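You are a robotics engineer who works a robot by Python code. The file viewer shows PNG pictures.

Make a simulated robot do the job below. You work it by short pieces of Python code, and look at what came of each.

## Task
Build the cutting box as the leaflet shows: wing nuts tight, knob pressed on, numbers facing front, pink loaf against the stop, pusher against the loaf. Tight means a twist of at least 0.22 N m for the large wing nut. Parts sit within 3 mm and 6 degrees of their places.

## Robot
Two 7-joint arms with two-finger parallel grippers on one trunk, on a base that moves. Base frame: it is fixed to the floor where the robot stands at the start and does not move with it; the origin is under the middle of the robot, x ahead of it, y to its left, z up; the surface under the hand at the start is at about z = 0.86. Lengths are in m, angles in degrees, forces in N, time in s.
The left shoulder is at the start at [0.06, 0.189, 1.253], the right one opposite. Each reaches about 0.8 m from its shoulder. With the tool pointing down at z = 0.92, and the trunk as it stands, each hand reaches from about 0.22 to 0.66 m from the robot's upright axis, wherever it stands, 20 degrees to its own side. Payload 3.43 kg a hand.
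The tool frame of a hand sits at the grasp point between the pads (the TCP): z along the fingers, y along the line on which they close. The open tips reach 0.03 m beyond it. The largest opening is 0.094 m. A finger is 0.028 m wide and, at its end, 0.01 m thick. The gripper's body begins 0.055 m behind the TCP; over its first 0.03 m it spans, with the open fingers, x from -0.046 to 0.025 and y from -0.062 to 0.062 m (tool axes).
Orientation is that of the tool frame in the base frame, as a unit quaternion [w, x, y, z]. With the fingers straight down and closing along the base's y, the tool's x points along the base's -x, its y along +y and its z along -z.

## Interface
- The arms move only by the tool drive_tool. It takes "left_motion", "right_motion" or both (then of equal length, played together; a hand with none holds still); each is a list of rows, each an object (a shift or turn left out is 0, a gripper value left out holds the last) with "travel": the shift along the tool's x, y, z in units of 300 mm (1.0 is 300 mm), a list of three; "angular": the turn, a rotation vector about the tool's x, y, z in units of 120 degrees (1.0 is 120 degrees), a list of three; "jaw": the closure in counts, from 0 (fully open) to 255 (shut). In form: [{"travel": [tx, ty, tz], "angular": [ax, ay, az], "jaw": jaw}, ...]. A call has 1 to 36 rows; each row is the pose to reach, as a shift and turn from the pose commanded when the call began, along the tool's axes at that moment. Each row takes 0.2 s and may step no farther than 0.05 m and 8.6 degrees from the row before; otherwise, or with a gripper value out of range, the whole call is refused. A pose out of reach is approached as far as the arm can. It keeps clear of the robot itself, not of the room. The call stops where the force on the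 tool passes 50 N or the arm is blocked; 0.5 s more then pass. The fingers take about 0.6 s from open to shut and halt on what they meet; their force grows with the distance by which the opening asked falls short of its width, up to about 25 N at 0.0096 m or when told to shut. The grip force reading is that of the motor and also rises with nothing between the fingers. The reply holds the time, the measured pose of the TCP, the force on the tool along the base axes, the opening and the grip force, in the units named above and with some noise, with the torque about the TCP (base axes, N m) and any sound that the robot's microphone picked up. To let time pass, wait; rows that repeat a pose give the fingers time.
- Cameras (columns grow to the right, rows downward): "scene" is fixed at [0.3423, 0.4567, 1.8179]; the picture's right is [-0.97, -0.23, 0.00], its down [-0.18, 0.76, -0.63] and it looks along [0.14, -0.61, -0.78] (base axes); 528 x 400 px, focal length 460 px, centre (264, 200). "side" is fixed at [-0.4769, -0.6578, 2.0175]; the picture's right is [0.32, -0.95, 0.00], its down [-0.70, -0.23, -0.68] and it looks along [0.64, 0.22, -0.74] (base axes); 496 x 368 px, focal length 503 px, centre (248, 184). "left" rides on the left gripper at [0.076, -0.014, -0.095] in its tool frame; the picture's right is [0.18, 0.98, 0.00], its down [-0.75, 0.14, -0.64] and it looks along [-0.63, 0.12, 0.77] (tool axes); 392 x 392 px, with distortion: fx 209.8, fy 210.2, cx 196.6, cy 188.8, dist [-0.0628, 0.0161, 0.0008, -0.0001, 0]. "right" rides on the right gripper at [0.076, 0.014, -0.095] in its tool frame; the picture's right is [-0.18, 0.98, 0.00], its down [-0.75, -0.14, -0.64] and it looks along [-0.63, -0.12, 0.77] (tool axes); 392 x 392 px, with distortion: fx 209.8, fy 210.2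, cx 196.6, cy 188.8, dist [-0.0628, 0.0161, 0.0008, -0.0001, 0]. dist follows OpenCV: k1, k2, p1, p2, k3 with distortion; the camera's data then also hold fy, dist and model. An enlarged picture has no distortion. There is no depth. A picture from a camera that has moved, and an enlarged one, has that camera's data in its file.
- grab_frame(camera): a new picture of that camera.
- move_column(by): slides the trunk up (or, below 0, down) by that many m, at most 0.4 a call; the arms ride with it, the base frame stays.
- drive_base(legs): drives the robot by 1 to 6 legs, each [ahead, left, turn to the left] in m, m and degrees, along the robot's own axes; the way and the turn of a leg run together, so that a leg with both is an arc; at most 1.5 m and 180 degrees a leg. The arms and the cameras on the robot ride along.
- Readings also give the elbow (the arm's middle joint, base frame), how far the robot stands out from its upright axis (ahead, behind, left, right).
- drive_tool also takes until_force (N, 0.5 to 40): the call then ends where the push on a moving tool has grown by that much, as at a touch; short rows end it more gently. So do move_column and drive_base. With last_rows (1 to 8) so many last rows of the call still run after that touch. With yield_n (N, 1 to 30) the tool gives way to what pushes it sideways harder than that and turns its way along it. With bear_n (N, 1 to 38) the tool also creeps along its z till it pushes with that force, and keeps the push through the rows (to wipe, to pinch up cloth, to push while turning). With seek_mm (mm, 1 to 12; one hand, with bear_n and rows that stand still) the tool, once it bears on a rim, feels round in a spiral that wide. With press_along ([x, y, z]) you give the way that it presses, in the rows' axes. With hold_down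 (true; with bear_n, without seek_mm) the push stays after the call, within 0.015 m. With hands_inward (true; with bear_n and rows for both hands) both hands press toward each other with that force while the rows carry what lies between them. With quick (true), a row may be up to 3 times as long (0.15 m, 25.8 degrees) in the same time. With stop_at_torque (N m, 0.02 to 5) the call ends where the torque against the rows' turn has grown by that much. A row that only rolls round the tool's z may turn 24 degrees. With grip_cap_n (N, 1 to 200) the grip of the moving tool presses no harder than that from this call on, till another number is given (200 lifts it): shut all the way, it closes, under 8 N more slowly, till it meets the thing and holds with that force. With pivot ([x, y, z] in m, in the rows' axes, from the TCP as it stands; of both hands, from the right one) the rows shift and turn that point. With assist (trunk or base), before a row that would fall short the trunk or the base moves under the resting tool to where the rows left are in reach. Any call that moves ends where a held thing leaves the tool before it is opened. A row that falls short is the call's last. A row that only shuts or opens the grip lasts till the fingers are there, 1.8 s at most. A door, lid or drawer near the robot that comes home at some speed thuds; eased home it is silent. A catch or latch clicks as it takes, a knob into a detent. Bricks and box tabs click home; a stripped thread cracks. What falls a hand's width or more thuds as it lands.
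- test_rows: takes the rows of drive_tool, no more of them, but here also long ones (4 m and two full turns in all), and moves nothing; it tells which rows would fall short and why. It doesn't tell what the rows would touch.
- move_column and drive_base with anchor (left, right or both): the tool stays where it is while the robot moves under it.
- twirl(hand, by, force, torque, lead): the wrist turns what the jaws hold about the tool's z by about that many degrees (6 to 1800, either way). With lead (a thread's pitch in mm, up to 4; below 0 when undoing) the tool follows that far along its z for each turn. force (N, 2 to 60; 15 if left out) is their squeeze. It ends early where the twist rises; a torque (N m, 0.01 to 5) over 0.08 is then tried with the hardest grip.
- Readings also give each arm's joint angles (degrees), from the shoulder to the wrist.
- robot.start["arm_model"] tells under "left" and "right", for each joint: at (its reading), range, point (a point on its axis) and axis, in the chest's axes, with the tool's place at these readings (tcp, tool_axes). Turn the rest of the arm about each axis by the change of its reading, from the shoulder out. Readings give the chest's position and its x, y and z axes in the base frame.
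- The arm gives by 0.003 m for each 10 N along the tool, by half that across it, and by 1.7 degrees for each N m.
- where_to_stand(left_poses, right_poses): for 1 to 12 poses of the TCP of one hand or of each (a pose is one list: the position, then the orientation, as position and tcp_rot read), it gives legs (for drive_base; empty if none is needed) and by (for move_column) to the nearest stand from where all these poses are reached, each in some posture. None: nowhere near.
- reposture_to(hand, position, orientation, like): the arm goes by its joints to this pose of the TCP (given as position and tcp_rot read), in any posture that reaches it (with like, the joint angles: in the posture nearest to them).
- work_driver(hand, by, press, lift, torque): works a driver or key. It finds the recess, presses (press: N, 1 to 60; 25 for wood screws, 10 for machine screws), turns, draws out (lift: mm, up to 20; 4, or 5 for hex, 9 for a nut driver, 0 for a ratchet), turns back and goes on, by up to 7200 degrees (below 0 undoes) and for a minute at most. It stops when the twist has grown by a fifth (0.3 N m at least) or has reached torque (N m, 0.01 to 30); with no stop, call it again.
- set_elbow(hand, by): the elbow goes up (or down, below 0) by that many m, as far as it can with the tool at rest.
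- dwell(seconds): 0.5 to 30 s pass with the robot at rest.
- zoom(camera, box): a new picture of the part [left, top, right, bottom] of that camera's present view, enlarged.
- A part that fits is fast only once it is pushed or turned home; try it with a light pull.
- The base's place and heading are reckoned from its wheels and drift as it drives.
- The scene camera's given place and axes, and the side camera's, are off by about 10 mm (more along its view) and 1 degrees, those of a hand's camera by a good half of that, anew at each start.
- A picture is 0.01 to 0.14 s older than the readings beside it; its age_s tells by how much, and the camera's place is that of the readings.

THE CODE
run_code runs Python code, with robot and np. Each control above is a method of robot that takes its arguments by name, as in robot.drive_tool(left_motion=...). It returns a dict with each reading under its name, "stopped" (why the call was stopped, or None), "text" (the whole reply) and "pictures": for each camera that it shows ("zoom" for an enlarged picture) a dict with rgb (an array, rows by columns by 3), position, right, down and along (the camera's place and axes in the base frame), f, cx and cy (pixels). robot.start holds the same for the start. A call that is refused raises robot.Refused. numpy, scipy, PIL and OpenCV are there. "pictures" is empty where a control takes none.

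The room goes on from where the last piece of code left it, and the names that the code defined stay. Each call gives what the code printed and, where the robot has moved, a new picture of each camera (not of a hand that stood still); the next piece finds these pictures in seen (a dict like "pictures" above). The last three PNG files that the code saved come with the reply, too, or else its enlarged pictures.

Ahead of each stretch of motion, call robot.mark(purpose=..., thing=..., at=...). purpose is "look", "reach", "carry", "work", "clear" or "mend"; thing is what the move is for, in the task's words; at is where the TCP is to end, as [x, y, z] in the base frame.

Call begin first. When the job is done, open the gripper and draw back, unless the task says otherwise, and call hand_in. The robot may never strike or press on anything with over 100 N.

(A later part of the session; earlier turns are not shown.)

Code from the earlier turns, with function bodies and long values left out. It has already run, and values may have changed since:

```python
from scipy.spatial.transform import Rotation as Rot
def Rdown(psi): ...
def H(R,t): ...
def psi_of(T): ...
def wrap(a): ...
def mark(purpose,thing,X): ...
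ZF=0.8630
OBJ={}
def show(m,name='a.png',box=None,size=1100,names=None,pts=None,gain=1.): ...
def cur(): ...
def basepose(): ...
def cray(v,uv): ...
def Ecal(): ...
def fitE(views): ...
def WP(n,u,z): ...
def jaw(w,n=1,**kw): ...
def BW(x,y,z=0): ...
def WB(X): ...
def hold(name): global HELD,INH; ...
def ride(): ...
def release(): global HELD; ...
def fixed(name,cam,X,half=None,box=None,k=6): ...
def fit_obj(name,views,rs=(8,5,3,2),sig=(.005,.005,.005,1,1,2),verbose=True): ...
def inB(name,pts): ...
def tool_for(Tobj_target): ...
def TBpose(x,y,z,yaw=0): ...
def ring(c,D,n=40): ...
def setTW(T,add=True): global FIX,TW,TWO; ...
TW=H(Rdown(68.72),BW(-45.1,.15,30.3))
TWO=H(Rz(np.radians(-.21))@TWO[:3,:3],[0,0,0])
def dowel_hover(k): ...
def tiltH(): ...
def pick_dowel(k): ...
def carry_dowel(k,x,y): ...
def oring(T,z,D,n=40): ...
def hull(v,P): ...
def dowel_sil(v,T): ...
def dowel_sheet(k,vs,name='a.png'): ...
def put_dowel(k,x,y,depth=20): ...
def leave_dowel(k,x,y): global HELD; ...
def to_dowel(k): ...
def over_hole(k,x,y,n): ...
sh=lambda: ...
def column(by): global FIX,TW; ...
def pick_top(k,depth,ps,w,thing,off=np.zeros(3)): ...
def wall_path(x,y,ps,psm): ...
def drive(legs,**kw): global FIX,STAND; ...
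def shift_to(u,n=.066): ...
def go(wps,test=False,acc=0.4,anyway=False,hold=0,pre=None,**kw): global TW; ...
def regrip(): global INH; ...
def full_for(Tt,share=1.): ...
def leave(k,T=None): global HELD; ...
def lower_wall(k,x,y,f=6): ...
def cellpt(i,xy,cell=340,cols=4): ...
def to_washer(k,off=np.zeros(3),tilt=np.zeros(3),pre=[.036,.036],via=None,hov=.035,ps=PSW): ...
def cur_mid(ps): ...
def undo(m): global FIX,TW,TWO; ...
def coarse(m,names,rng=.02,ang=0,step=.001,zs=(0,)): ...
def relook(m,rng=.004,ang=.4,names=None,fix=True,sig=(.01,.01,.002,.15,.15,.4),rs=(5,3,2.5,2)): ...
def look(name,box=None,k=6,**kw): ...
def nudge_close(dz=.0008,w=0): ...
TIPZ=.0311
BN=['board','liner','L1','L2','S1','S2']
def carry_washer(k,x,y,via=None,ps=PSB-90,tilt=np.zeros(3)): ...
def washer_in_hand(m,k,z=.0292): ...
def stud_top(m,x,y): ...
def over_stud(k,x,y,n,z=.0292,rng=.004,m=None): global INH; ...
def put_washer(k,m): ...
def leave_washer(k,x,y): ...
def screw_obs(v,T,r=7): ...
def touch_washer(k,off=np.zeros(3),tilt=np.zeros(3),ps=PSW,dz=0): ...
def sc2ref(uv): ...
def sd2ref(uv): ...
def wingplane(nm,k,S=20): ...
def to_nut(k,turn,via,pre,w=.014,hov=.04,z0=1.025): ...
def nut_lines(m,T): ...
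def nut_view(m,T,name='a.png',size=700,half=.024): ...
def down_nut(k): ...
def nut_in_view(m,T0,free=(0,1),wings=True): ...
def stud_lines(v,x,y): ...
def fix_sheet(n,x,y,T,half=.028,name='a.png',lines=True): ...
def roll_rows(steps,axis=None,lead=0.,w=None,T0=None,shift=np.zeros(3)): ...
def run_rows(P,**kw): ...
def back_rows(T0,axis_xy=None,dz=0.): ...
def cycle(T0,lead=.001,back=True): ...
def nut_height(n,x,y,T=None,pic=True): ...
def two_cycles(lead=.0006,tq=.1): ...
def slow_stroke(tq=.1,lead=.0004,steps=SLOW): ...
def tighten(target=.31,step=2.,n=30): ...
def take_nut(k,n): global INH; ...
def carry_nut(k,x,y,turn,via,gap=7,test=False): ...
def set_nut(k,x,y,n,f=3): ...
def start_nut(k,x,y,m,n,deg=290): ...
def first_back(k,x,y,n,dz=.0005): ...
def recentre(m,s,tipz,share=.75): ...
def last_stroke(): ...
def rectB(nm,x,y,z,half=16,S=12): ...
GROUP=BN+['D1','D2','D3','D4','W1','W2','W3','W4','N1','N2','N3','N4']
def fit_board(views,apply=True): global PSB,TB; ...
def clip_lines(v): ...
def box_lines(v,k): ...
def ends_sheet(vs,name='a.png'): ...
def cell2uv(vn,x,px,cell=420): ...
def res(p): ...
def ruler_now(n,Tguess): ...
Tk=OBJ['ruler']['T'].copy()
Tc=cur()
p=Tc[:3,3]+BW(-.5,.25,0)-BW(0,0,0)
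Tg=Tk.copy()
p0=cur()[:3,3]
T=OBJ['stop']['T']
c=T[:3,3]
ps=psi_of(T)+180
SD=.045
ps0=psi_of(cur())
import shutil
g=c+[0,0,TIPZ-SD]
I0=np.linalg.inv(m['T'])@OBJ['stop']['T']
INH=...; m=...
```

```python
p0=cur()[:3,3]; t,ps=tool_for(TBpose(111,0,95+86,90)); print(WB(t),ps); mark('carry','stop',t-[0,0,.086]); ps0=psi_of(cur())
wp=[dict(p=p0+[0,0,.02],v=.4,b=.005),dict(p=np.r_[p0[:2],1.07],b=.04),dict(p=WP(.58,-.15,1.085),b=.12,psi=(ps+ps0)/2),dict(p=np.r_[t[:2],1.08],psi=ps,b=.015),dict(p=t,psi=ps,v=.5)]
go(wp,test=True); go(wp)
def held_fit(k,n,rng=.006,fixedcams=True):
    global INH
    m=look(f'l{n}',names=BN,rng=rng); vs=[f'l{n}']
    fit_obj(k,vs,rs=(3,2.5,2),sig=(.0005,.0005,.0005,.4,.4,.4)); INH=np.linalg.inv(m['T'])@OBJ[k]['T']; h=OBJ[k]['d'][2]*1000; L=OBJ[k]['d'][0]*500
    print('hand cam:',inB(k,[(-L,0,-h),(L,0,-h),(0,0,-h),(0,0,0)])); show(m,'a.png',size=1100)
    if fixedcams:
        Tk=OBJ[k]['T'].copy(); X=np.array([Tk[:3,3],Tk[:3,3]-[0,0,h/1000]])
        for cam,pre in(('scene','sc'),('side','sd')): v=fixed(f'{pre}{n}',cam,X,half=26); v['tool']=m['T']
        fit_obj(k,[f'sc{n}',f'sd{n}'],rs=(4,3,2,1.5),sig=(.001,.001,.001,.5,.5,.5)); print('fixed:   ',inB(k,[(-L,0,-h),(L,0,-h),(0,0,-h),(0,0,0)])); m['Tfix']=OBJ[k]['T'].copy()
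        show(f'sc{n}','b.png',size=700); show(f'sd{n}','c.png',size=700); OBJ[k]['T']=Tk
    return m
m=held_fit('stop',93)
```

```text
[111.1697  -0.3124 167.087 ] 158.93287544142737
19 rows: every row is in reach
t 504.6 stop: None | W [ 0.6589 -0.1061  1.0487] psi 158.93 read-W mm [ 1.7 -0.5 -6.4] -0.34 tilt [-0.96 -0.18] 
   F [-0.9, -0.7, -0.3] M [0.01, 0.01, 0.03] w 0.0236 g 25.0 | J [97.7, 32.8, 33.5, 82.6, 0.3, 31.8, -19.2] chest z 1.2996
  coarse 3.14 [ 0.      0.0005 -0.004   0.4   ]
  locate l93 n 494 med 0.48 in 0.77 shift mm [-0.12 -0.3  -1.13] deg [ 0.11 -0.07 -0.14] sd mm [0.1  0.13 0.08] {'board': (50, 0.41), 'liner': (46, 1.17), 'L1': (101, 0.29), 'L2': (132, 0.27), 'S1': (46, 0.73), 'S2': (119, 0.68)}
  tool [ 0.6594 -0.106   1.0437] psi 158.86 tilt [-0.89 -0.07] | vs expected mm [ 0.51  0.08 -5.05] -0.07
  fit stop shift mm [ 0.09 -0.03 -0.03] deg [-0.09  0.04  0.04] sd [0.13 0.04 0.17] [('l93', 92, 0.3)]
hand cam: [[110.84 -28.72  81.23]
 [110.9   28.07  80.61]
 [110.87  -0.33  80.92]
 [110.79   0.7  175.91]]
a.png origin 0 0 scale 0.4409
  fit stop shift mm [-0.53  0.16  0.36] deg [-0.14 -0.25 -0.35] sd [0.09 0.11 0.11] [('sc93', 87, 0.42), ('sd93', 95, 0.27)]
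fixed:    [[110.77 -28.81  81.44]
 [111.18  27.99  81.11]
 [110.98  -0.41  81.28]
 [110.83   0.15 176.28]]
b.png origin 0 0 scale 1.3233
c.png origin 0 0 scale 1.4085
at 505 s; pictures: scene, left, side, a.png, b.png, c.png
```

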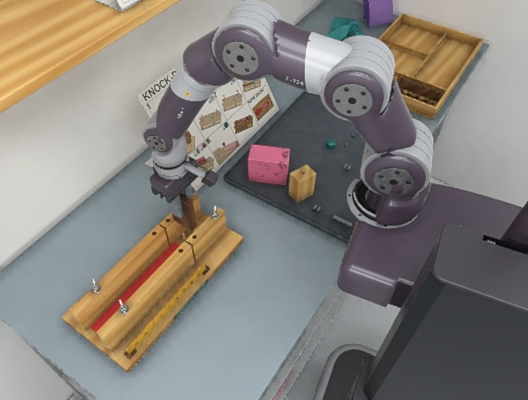

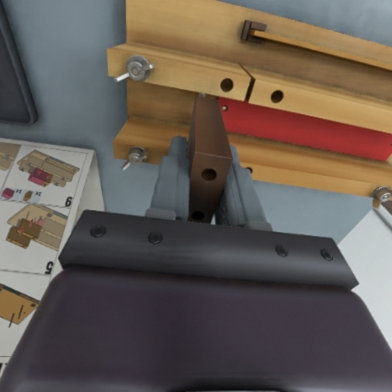

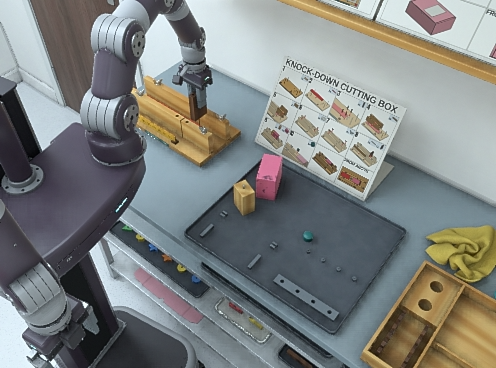

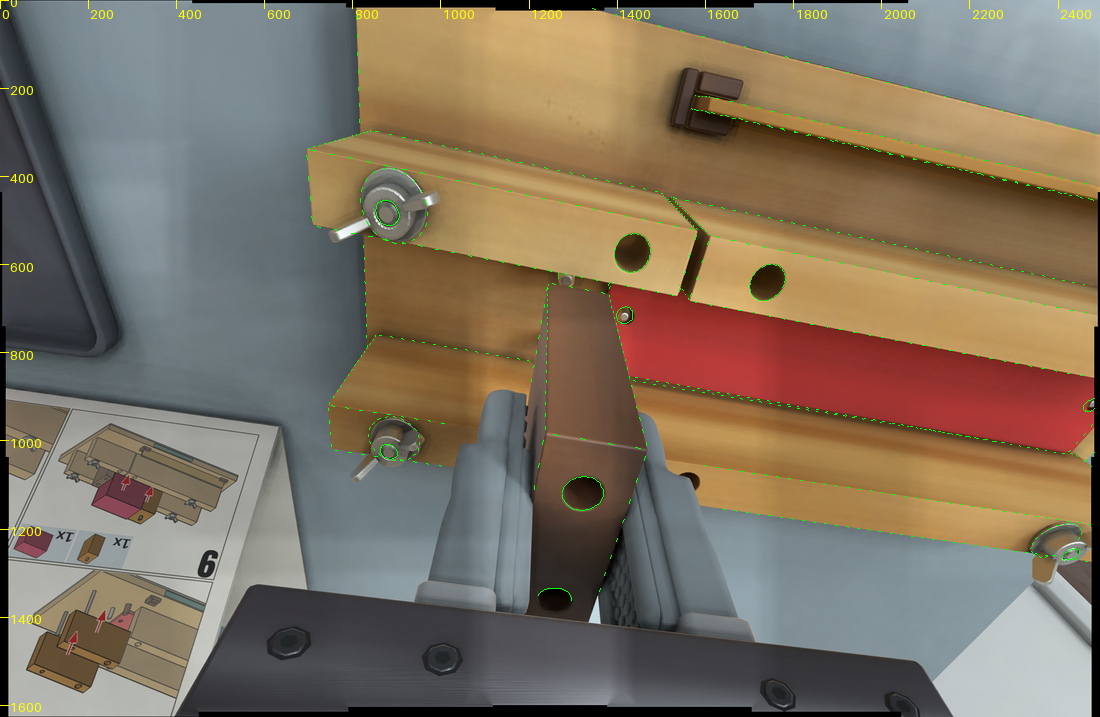

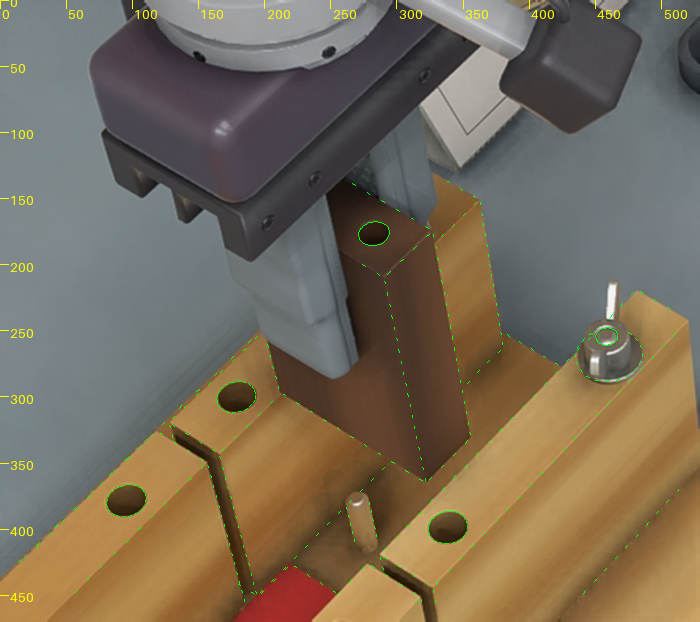

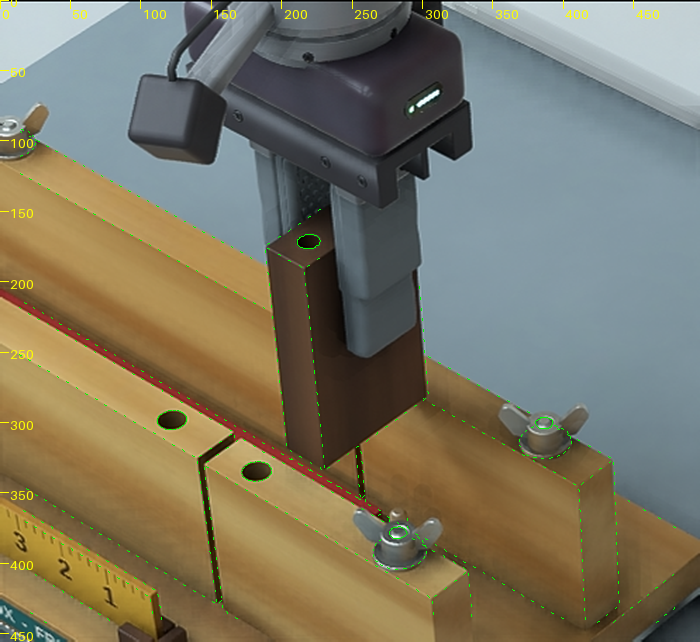

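```python
def set_tilt(tx,ty):
    global TW
    TW=H(Rot.from_rotvec(np.radians([ty,-tx,0])).as_matrix()@Rdown(psi_of(TW)),TW[:3,3]); print('  TW tilt',np.degrees(TW[:2,2]).round(2))
set_tilt(-.68,-.12)
A,B=OBJ['stop']['T'],m['Tfix']; rv=Rot.from_matrix(B[:3,:3]@A[:3,:3].T).as_rotvec(); OBJ['stop']['T']=H(Rot.from_rotvec(rv*.4).as_matrix()@A[:3,:3],.6*A[:3,3]+.4*B[:3,3])
INHc=INH.copy(); regrip(); p,ps,tl=full_for(TBpose(111,0,95+29,90)); print(WB(p),ps,np.degrees(tl))
go([dict(p=p+[0,0,.044],psi=ps,tilt=tl,b=.003,v=.12),dict(p=p,psi=ps,tilt=tl,v=.25)])
INH=INHc; m=held_fit('stop',94,rng=.002)
```

```text
TW tilt [-0.68 -0.12]
[111.0886  -0.2243 109.972 ] 159.12751451502248 [-0.2417  0.1822  0.0002]
t 506.2 stop: None | W [ 0.659  -0.106   0.9916] psi 159.13 read-W mm [1.4 0.2 1.1] -0.17 tilt [-0.17 -0.32] 
   F [-0.2, 0.5, -0.7] M [-0.01, -0.01, 0.02] w 0.0236 g 25.0 | J [97.7, 39.7, 35.7, 79.0, 1.0, 25.6, -19.5] chest z 1.2996
  coarse 3.37 [-0.0005 -0.0005  0.001   0.4   ]
  locate l94 n 406 med 0.51 in 0.67 shift mm [ 0.51 -0.08 -0.47] deg [ 0.04  0.08 -0.06] sd mm [0.08 0.1  0.06] {'board': (30, 1.32), 'liner': (38, 0.99), 'L1': (72, 0.49), 'L2': (99, 0.72), 'S1': (46, 0.23), 'S2': (121, 0.46)}
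  tool [ 0.6592 -0.1067  0.992 ] psi 159.29 tilt [-0.25 -0.28] | vs expected mm [ 0.18 -0.61  0.4 ] 0.16
  fit stop shift mm [ 0.12 -0.02 -0.13] deg [-0.07 -0.12 -0.04] sd [0.15 0.04 0.18] [('l94', 70, 0.27)]
hand cam: [[111.68 -27.4   29.04]
 [111.35  29.4   29.22]
 [111.52   1.    29.13]
 [111.46   0.7  124.13]]
a.png origin 0 0 scale 0.4409
  fit stop shift mm [-0.44  0.28  0.14] deg [-0.18 -0.   -0.11] sd [0.09 0.12 0.13] [('sc94', 61, 0.28), ('sd94', 68, 0.27)]
fixed:    [[111.81 -27.81  29.15]
 [111.59  28.99  29.39]
 [111.7    0.59  29.27]
 [111.36   0.19 124.27]]
b.png origin 0 0 scale 1.3233
c.png origin 0 0 scale 1.4085
at 506 s; pictures: scene, left, side, a.png, b.png, c.png
```

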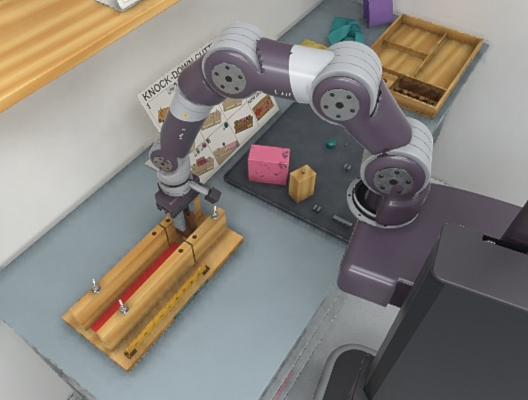

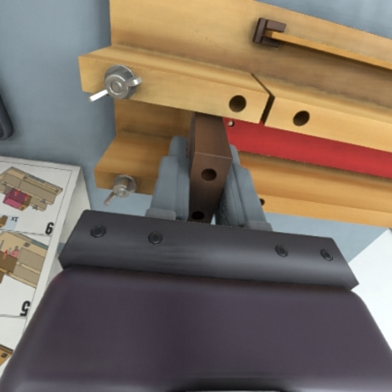

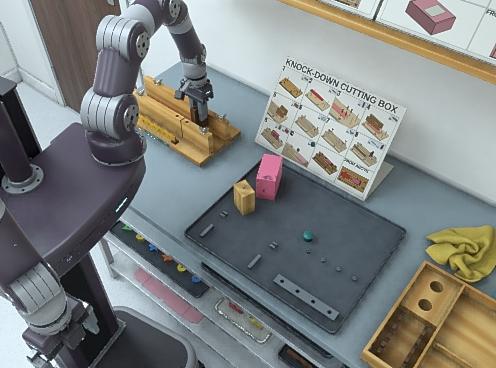

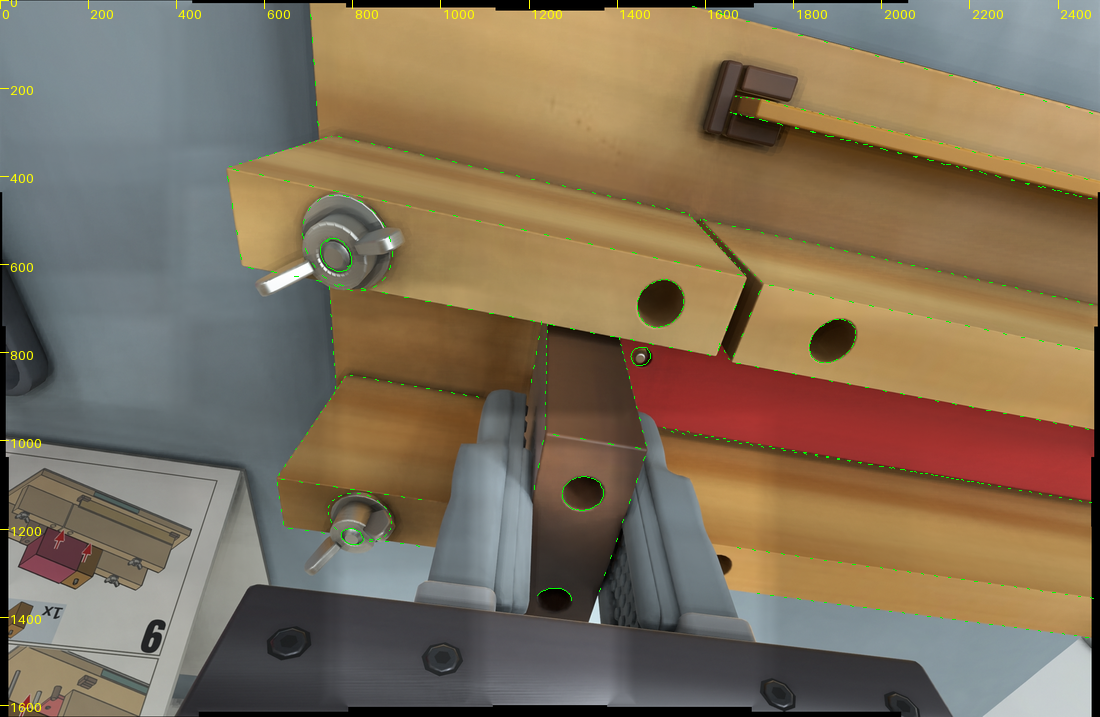

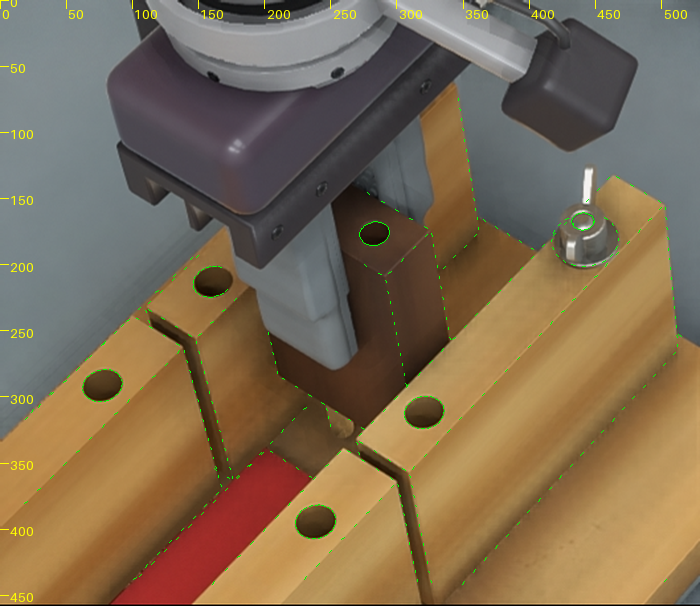

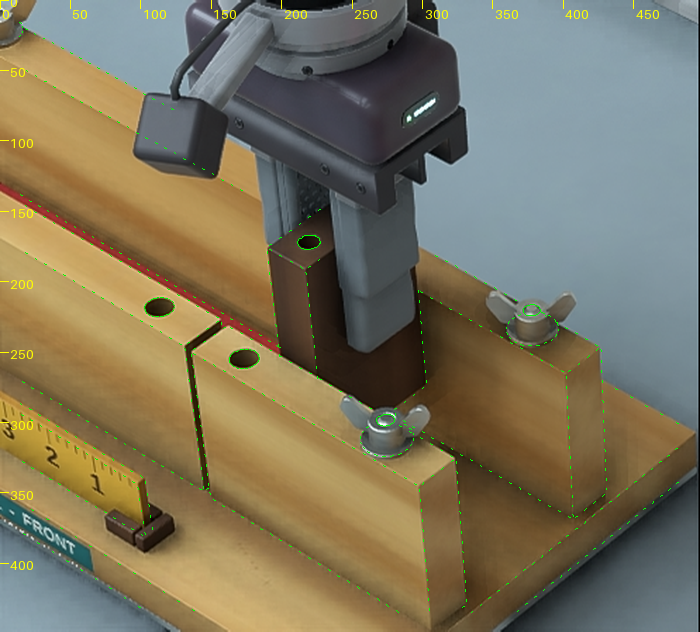

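```python
def tilt_now(): T=cur(); return Rot.from_matrix(T[:3,:3]@Rdown(psi_of(T)).T).as_rotvec()
tl=tilt_now(); p=cur()[:3,3]+BW(-.5,-.65,0)-BW(0,0,0); z0=p[2]
r=go([dict(p=p+[0,0,-.002],tilt=tl,b=.0005,v=.04),dict(p=p+[0,0,-.009],tilt=tl,b=.001,v=.05),dict(p=p+[0,0,-.032],tilt=tl,v=.1)],until_force=5); print('went down',(z0-cur()[2,3])*1000)
m=held_fit('stop',95,rng=.002)
```

```text
t 509.0 stop: None | W [ 0.6588 -0.106   0.9619] psi 159.12 read-W mm [ 0.4 -0.   0. ] -0.17 tilt [-0.17 -0.32] 
   F [0.9, 0.5, 0.1] M [0.02, -0.03, -0.03] w 0.0236 g 25.5 | J [97.8, 44.4, 36.2, 76.2, 1.0, 23.3, -19.7] chest z 1.2996
    ["stopped in row 10 (left hand): the force on the tool changed by as much as was asked; the commanded pose now lies on the row's line, as far along as the tool got"]
went down 30.110793891910404
  coarse 3.44 [0.0005 0.0005 0.001  0.4   ]
  locate l95 n 338 med 0.55 in 0.70 shift mm [ 0.06 -0.02 -0.19] deg [-0.02  0.02 -0.1 ] sd mm [0.07 0.09 0.05] {'board': (27, 0.73), 'liner': (31, 0.78), 'L1': (48, 0.28), 'L2': (82, 0.71), 'S1': (36, 0.47), 'S2': (114, 0.52)}
  tool [ 0.6595 -0.1056  0.9627] psi 159.24 tilt [-0.19 -0.34] | vs expected mm [0.78 0.34 0.78] 0.12
  fit stop shift mm [0.01 0.02 0.01] deg [-0.03  0.04 -0.  ] sd [0.2  0.05 0.23] [('l95', 55, 0.27)]
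hand cam: [[110.67 -27.37  -0.31]
 [110.38  29.43  -0.07]
 [110.53   1.03  -0.19]
 [110.33   0.64  94.81]]
a.png origin 0 0 scale 0.4409
  fit stop shift mm [-0.41  0.15  0.31] deg [-0.12  0.21 -0.12] sd [0.1  0.13 0.13] [('sc95', 48, 0.25), ('sd95', 51, 0.23)]
fixed:    [[110.93 -28.06   0.08]
 [110.76  28.74   0.16]
 [110.85   0.34   0.12]
 [110.34   0.21  95.12]]
b.png origin 0 0 scale 1.3208
c.png origin 0 0 scale 1.4085
at 509 s; pictures: scene, left, side, a.png, b.png, c.png
```

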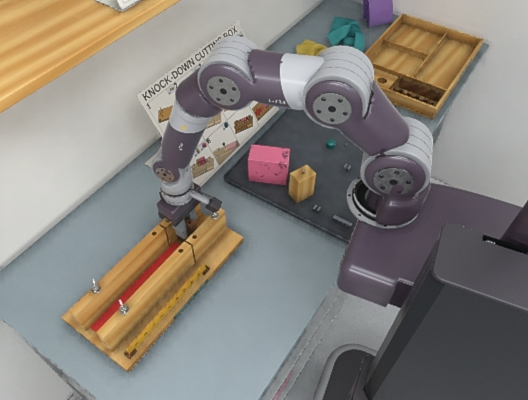

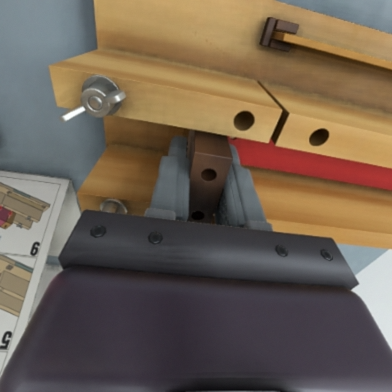

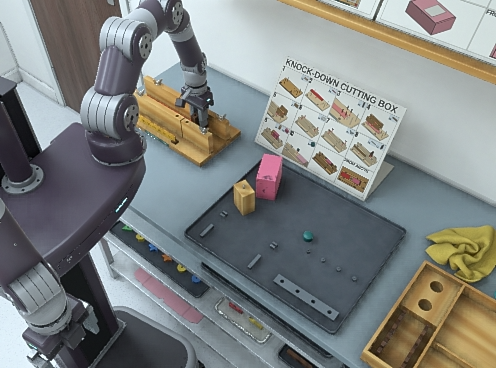

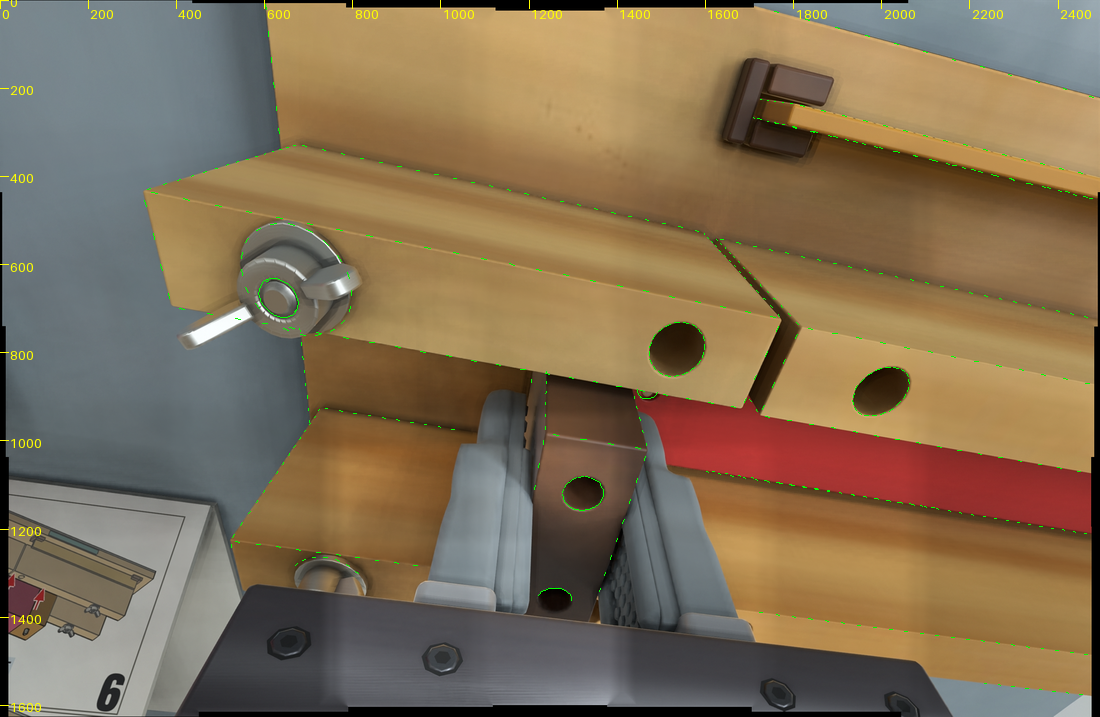

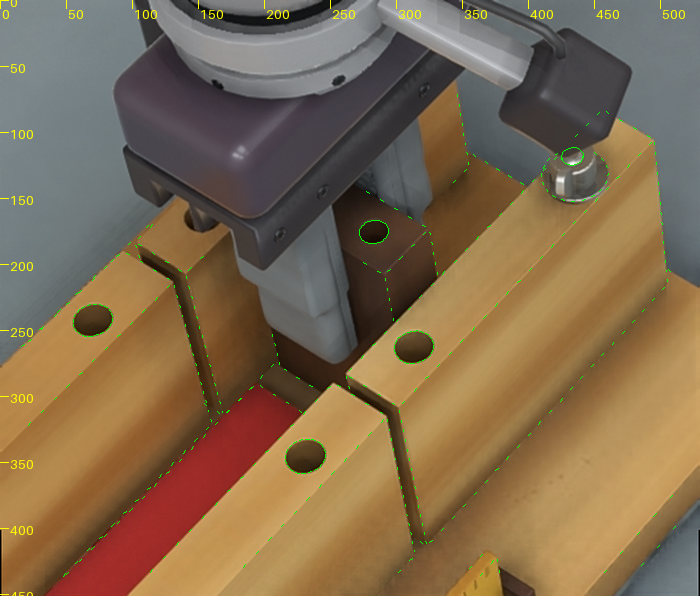

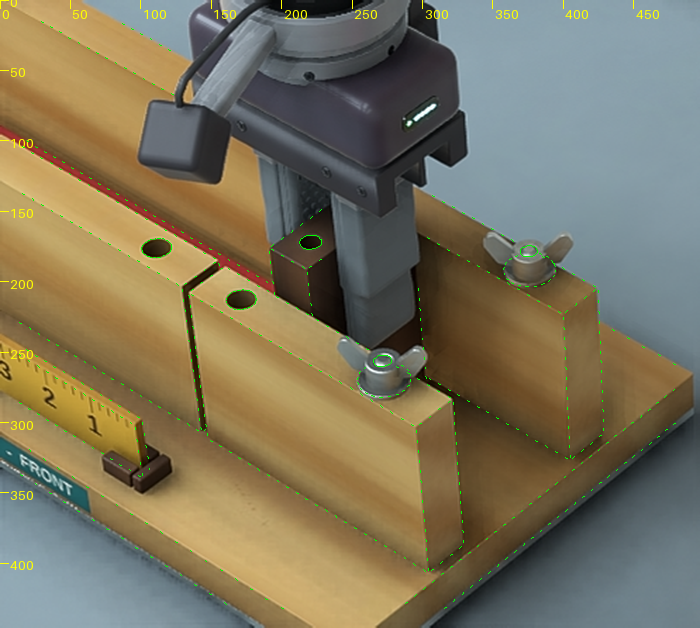

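```python
leave('stop',TBpose(110.7,.4,95,90)); GROUP.append('stop'); tl=tilt_now()
p0=cur()[:3,3]; T=OBJ['loaf']['T']; c=T[:3,3]; ps=psi_of(T)+180; LD=.012; ps0=psi_of(cur())
mark('reach','pink loaf',c+[0,0,TIPZ-LD])
go([dict(p=p0+[0,0,.055],w=.034,v=.5,b=.005,tilt=tl),dict(p=np.r_[p0[:2],1.05],w=.034,v=.8,b=.02),dict(p=np.r_[c[:2],1.045],psi=ps,b=.035,w=.076),dict(p=c+[0,0,TIPZ+.012],psi=ps,v=.6)],pre=[.034])
m=look('l96',rng=.005); show(m,'a.png',size=1100)
for cam,pre in(('scene','sc'),('side','sd')): fixed(f'{pre}96',cam,np.array([c,c-[0,0,.085],OBJ['pusher']['T'][:3,3]]),half=24)
show('sd96','b.png',size=900)
```

```text
t 513.4 stop: None | W [ 0.5245 -0.3856  0.9918] psi -174.90 read-W mm [-1.4 -0.3  1.6] -0.00 tilt [-0.12  0.11] 
   F [0.4, -0.4, 0.7] M [-0.01, 0.03, 0.02] w 0.0755 g 0.1 | J [53.0, 38.6, 36.4, 80.6, 0.0, 24.5, 52.1] chest z 1.2989
  coarse 3.24 [-0.0015 -0.0005  0.001   0.4   ]
  locate l96 n 222 med 0.69 in 0.65 shift mm [0.08 0.67 0.72] deg [-0.25  0.05 -0.01] sd mm [0.17 0.12 0.17] {'board': (45, 1.15), 'L2': (16, 0.55), 'S2': (57, 0.98), 'pusher': (36, 0.57), 'loaf': (68, 0.44)}
  tool [ 0.524  -0.386   0.9933] psi -174.51 tilt [-0.18 -0.14] | vs expected mm [-0.57 -0.39  1.54] 0.38
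a.png origin 0 0 scale 0.4409
b.png origin 0 0 scale 1.8109
at 513 s; pictures: scene, left, side, a.png, b.png
```

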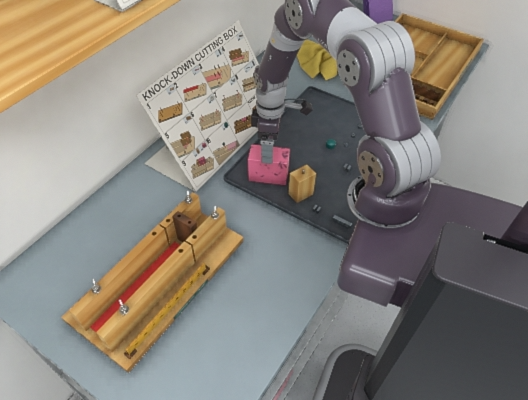

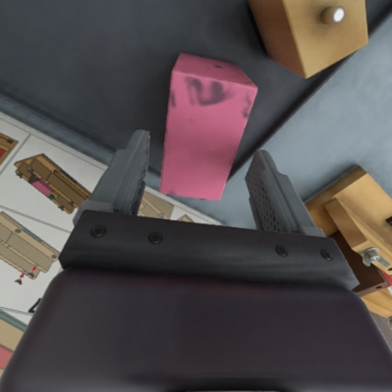

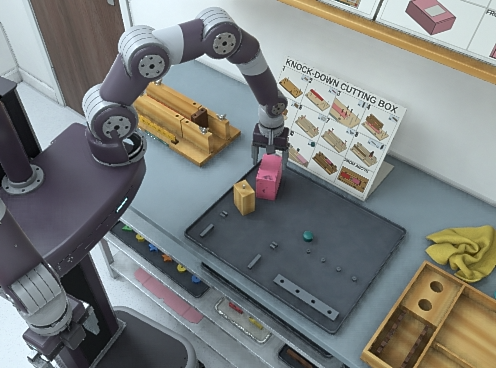

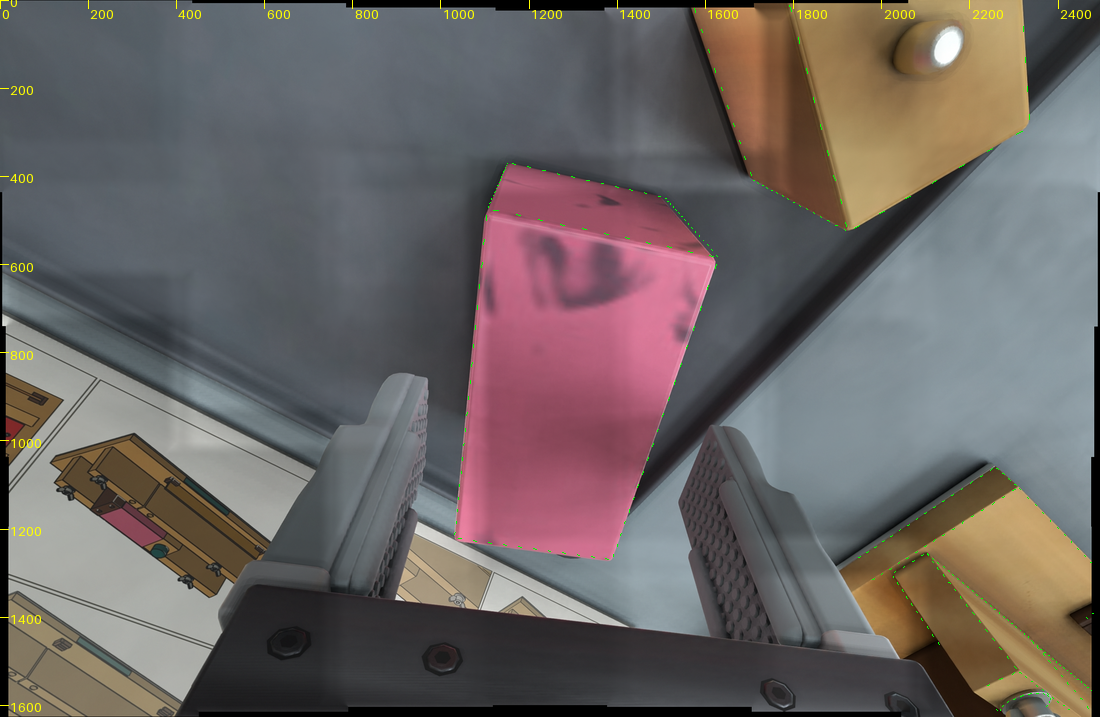

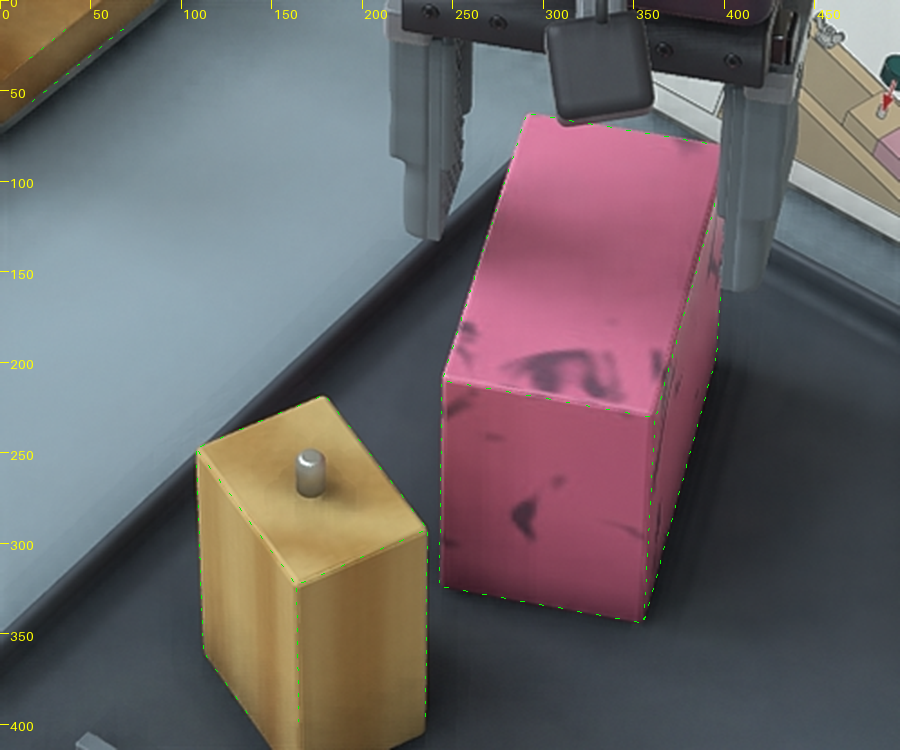

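```python
g=np.r_[c[:2],ZF+.0725+TIPZ]; go([dict(p=g+[0,0,.015],psi=ps,b=.004,v=.3),dict(p=g,psi=ps,v=.3)])
m=look('l97',rng=.002); I0=np.linalg.inv(m['T'])@OBJ['loaf']['T']; print(I0[:3,3]*1000,psi_of(I0),'tips over floor',(m['T'][2,3]-TIPZ-ZF)*1000)
if abs(I0[1,3])<.0015 and 71<(m['T'][2,3]-TIPZ-ZF)*1000<74.5:
    jaw(0); hold('loaf'); m=look('l98',rng=.002); fit_obj('loaf',['l98'],sig=(.001,.002,.0005,.5,.5,1)); INH=np.linalg.inv(m['T'])@OBJ['loaf']['T']; print(INH); show(m,'a.png',size=1100); TIPL=(m['T'][2,3]-TIPZ-ZF)*1000; print(TIPL)
```

```text
t 514.5 stop: None | W [ 0.5245 -0.3856  0.9666] psi -174.90 read-W mm [ 0.5  0.1 -0.3] 0.02 tilt [-0.12  0.11] 
   F [-0.4, 0.3, -0.9] M [0.03, -0.03, -0.02] w 0.0755 g 0.2 | J [53.1, 42.9, 37.0, 77.9, 0.0, 22.3, 52.0] chest z 1.2989
  coarse 3.25 [-0.001  0.    -0.001  0.4  ]
  locate l97 n 172 med 0.51 in 0.77 shift mm [0.68 0.34 0.97] deg [-0.17  0.12  0.  ] sd mm [0.13 0.09 0.14] {'board': (39, 0.98), 'L2': (7, 0.62), 'S2': (30, 0.38), 'pusher': (31, 0.51), 'loaf': (65, 0.48)}
  tool [ 0.5248 -0.3856  0.9663] psi -174.48 tilt [-0.24 -0.06] | vs expected mm [ 0.26  0.02 -0.27] 0.42
[ 0.1813  0.0122 17.6616] -179.58040495089915 tips over floor 72.22927000968849
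t 515.4 stop: None | W [ 0.5248 -0.3856  0.9663] psi -174.87 read-W mm [ 0.5 -0.4 -0.4] 0.02 tilt [-0.13  0.22] 
   F [1.2, -1.0, -0.4] M [0.06, 0.01, -0.03] w 0.0579 g 25.3 | J [53.1, 43.0, 36.9, 77.8, 0.0, 22.5, 52.0] chest z 1.2989
in hand [ 0.2574 -0.0015 17.6607]
  coarse 3.23 [-0.0005  0.     -0.001   0.4   ]
  locate l98 n 110 med 0.28 in 0.73 shift mm [-0.43  1.18 -0.7 ] deg [-0.11 -0.01 -0.15] sd mm [0.18 0.28 0.64] {'board': (44, 0.75), 'L2': (6, 0.24), 'S2': (33, 0.5), 'pusher': (27, 0.26)}
  tool [ 0.5253 -0.385   0.9646] psi -174.61 tilt [-0.12  0.11] | vs expected mm [ 0.51  0.59 -1.73] 0.27
  fit loaf shift mm [0.44 0.13 0.05] deg [ 0.2   0.41 -0.13] sd [0.11 0.09 0.19] [('l98', 52, 0.28)]
[[-1.     -0.0027 -0.0068 -0.0002]
 [-0.0027  1.     -0.0042  0.0001]
 [ 0.0068 -0.0042 -1.      0.0176]
 [ 0.      0.      0.      1.    ]]
a.png origin 0 0 scale 0.4409
70.49778674411411
at 515 s; pictures: scene, left, side, a.png
```

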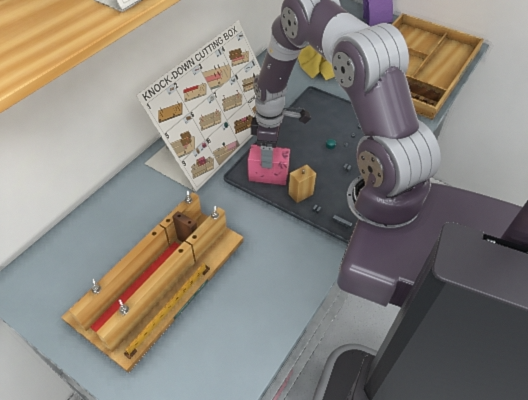

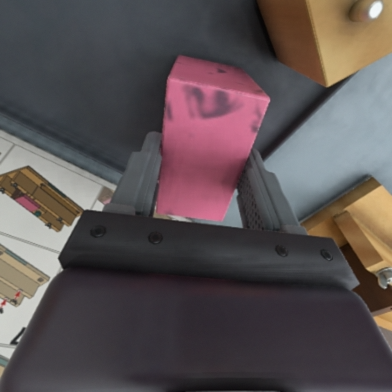

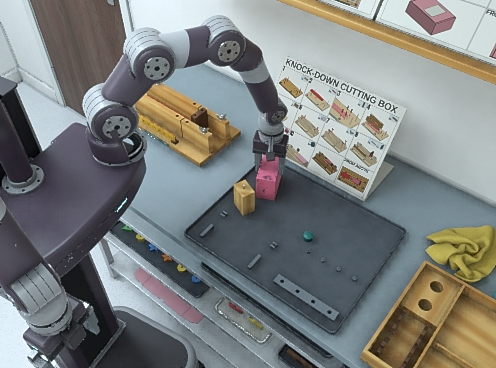

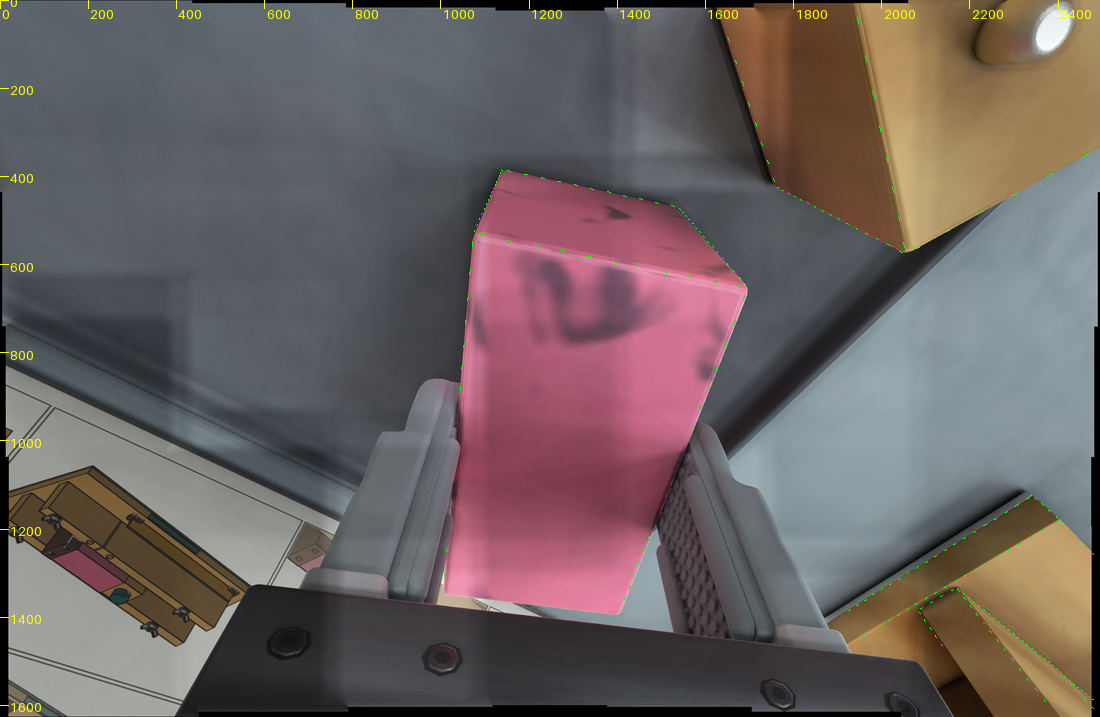

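```python
TW[2,3]+=.0015; TWO[2,3]+=.0015; ride(); OBJ['loaf']['d']=np.array([.1047,.058,.0846])
p0=cur()[:3,3]; t,ps=tool_for(TBpose(38,.55,85.5+86,180)); print(WB(t),ps); mark('carry','pink loaf',BW(48,.5,5+103.3)); ps0=psi_of(cur())
wp=[dict(p=p0+[0,0,.015],v=.2,b=.005),dict(p=np.r_[p0[:2],1.095],b=.025,v=.7),dict(p=WP(.635,-.0,1.108),b=.1,psi=ps0+wrap(ps-ps0)*.55,v=.8),dict(p=np.r_[t[:2],1.105],psi=ps,b=.015,v=.8),dict(p=t,psi=ps,v=.4)]
go(wp,test=True); go(wp,acc=.25); m=held_fit('loaf',99)
```

```text
[ 38.197    0.6339 189.1087] -110.90931646515114
19 rows: every row is in reach
t 520.3 stop: None | W [ 0.686  -0.0383  1.0708] psi -110.91 read-W mm [-0.4  0.5  0.3] -0.29 tilt [ 0.23 -0.12] 
   F [-0.3, -0.3, -6.1] M [0.01, 0.03, 0.0] w 0.0579 g 25.1 | J [106.6, 33.9, 29.6, 79.0, 0.3, 37.2, 61.8] chest z 1.2984
  coarse 3.16 [-0.0005 -0.0005  0.      0.    ]
  locate l99 n 203 med 0.60 in 0.77 shift mm [ 0.83  0.56 -0.5 ] deg [-0.12  0.17  0.05] sd mm [0.18 0.24 0.14] {'board': (54, 0.21), 'liner': (30, 0.52), 'L1': (31, 0.63), 'S1': (44, 1.02), 'S2': (44, 0.74)}
  tool [ 0.6859 -0.0385  1.0701] psi -111.15 tilt [ 0.06 -0.24] | vs expected mm [-0.05 -0.15 -0.71] -0.24
  fit loaf shift mm [0.05 0.05 0.16] deg [-0.03  0.01 -0.04] sd [0.08 0.12 0.21] [('l99', 52, 0.29)]
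hand cam: [[ 91.43   0.22  86.93]
 [-13.26   0.74  85.78]
 [ 39.08   0.48  86.36]
 [ 38.16   0.63 170.95]]
a.png origin 0 0 scale 0.4409
  fit loaf shift mm [-0.2  -0.15  0.8 ] deg [-0.22 -0.67 -0.44] sd [0.14 0.14 0.15] [('sc99', 83, 0.26), ('sd99', 106, 0.29)]
fixed:    [[ 91.59   0.71  87.7 ]
 [-13.1    2.05  86.62]
 [ 39.24   1.38  87.16]
 [ 38.37   0.5  171.75]]
b.png origin 0 0 scale 1.3233
c.png origin 0 0 scale 1.4085
at 520 s; pictures: scene, left, side, a.png, b.png, c.png
```

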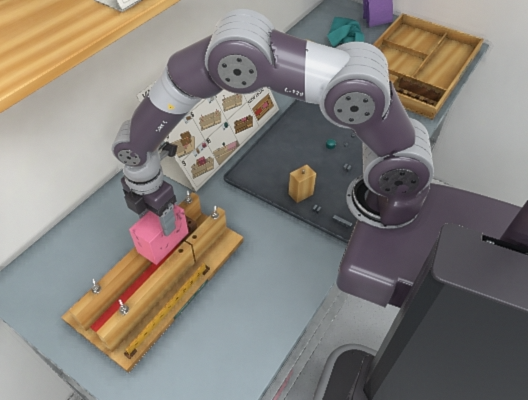

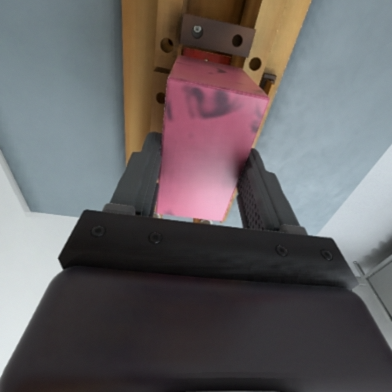

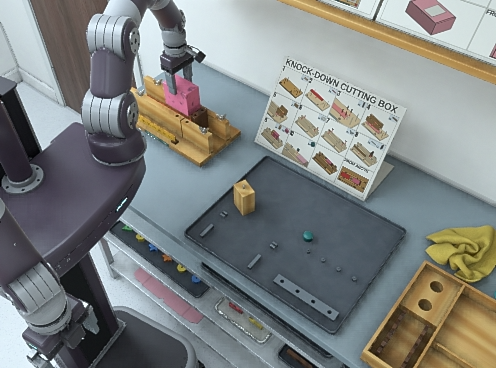

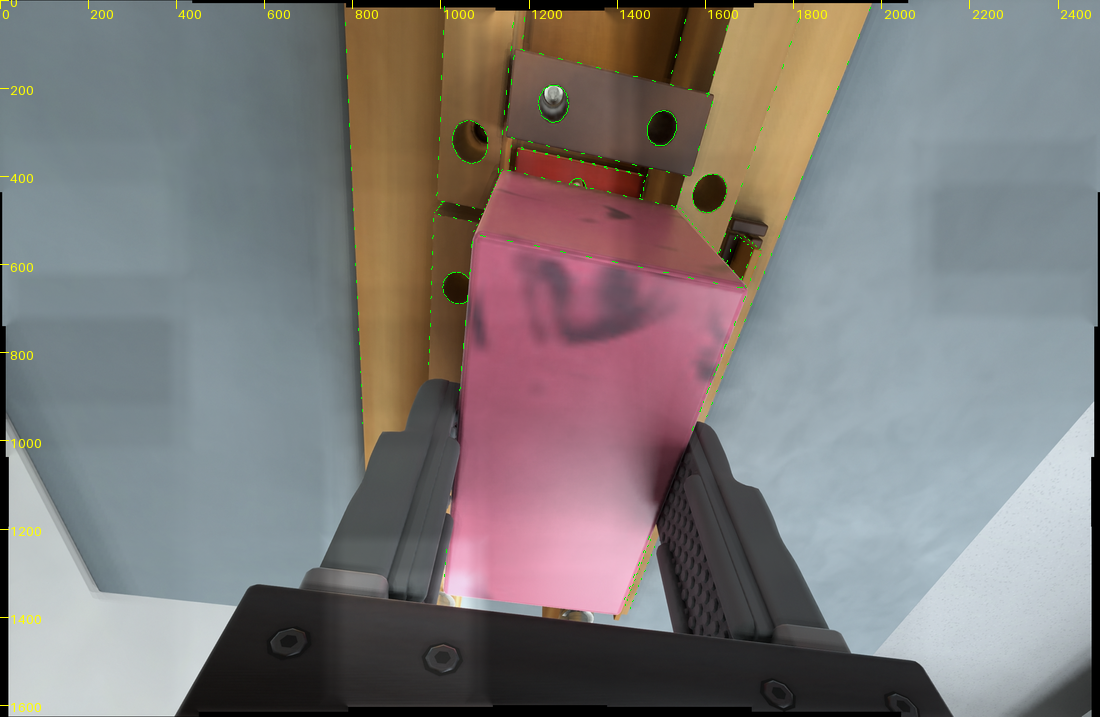

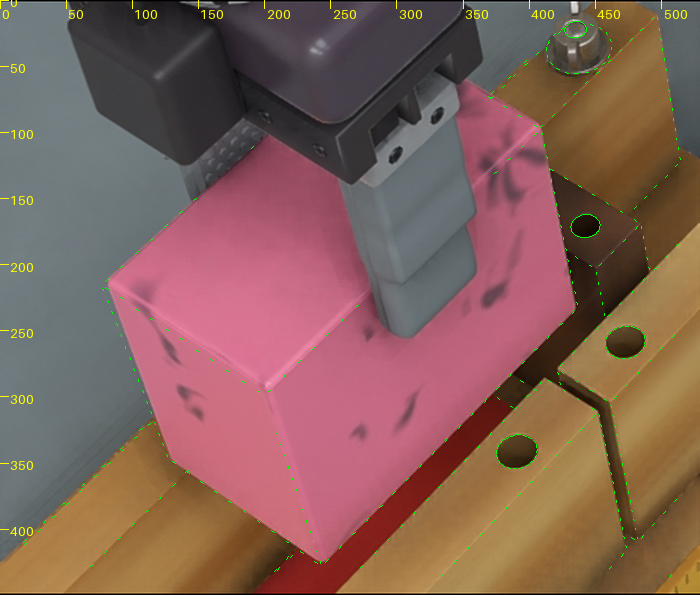

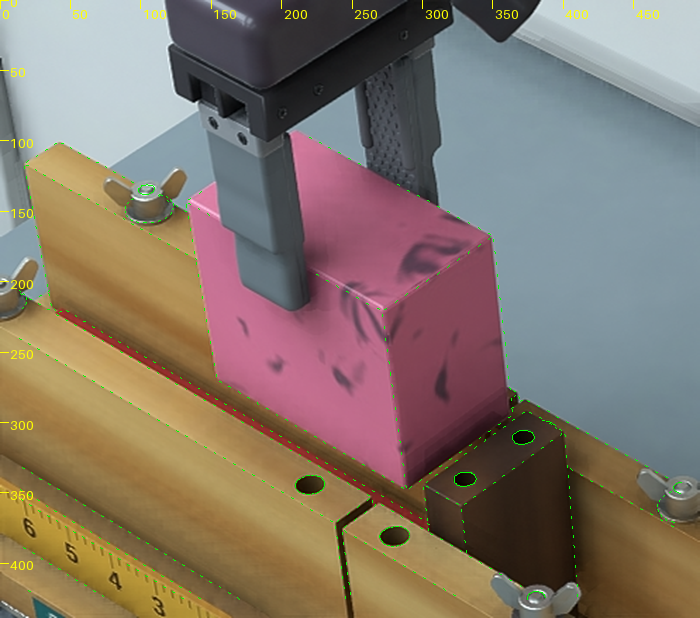

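```python
def blend(k,m,w=.45):
    A,B=OBJ[k]['T'],m['Tfix']; rv=Rot.from_matrix(B[:3,:3]@A[:3,:3].T).as_rotvec(); OBJ[k]['T']=H(Rot.from_rotvec(rv*w).as_matrix()@A[:3,:3],(1-w)*A[:3,3]+w*B[:3,3])
blend('loaf',m); INHc=INH.copy(); regrip()
p1,ps,tl=full_for(TBpose(39,.55,85.5+78,180)); p2,ps,tl=full_for(TBpose(44.5,.55,85.5+7,180)); print(WB(p1),WB(p2),ps,np.degrees(tl))
r=go([dict(p=p1,psi=ps,tilt=tl,b=.001,v=.07),dict(p=p1+[0,0,-.012],psi=ps,tilt=tl,b=.003,v=.11),dict(p=p2,psi=ps,tilt=tl,v=.11)],until_force=4)
INH=INHc; m=held_fit('loaf',100,rng=.002); print('tips',WB(m['T'][:3,3])[2]-31.1)
```

```text
[ 39.2874   0.6859 180.5838] [ 44.7874   0.6859 109.5838] -110.4492514302041 [ 0.6484 -0.0153  0.0011]
t 524.1 stop: None | W [ 0.6837 -0.0445  0.9912] psi -110.45 read-W mm [ 1.  -0.2  0.4] -0.36 tilt [-0.01  0.41] 
   F [-0.3, -0.4, -4.4] M [-0.02, -0.02, -0.02] w 0.0579 g 25.4 | J [105.6, 44.1, 32.3, 74.1, -0.6, 29.4, 64.1] chest z 1.2984
  coarse 3.34 [ 0.    -0.001  0.001  0.4  ]
  locate l100 n 154 med 0.60 in 0.67 shift mm [ 0.06  0.46 -0.32] deg [-0.11  0.05 -0.15] sd mm [0.12 0.2  0.1 ] {'board': (37, 0.42), 'L1': (17, 0.78), 'L2': (11, 0.94), 'S1': (48, 0.82), 'S2': (41, 0.59)}
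  tool [ 0.6836 -0.0452  0.9918] psi -110.56 tilt [-0.06  0.3 ] | vs expected mm [-0.06 -0.71  0.51] -0.11
  fit loaf shift mm [-0.01  0.13 -0.12] deg [-0.01 -0.05  0.1 ] sd [0.08 0.1  0.26] [('l100', 27, 0.26)]
hand cam: [[97.58  0.58  8.07]
 [-7.12 -0.16  7.79]
 [45.23  0.21  7.93]
 [45.01  0.72 92.53]]
a.png origin 0 0 scale 0.4409
  fit loaf shift mm [-0.1  -0.75  1.02] deg [ 0.24  0.15 -0.24] sd [0.22 0.19 0.28] [('sc100', 54, 0.56), ('sd100', 43, 0.28)]
fixed:    [[98.06  0.2   8.93]
 [-6.64 -0.09  8.97]
 [45.71  0.06  8.95]
 [45.75  0.9  93.55]]
b.png origin 0 0 scale 1.3233
c.png origin 0 0 scale 1.4085
tips 78.99387504521658
at 524 s; pictures: scene, left, side, a.png, b.png, c.png
```

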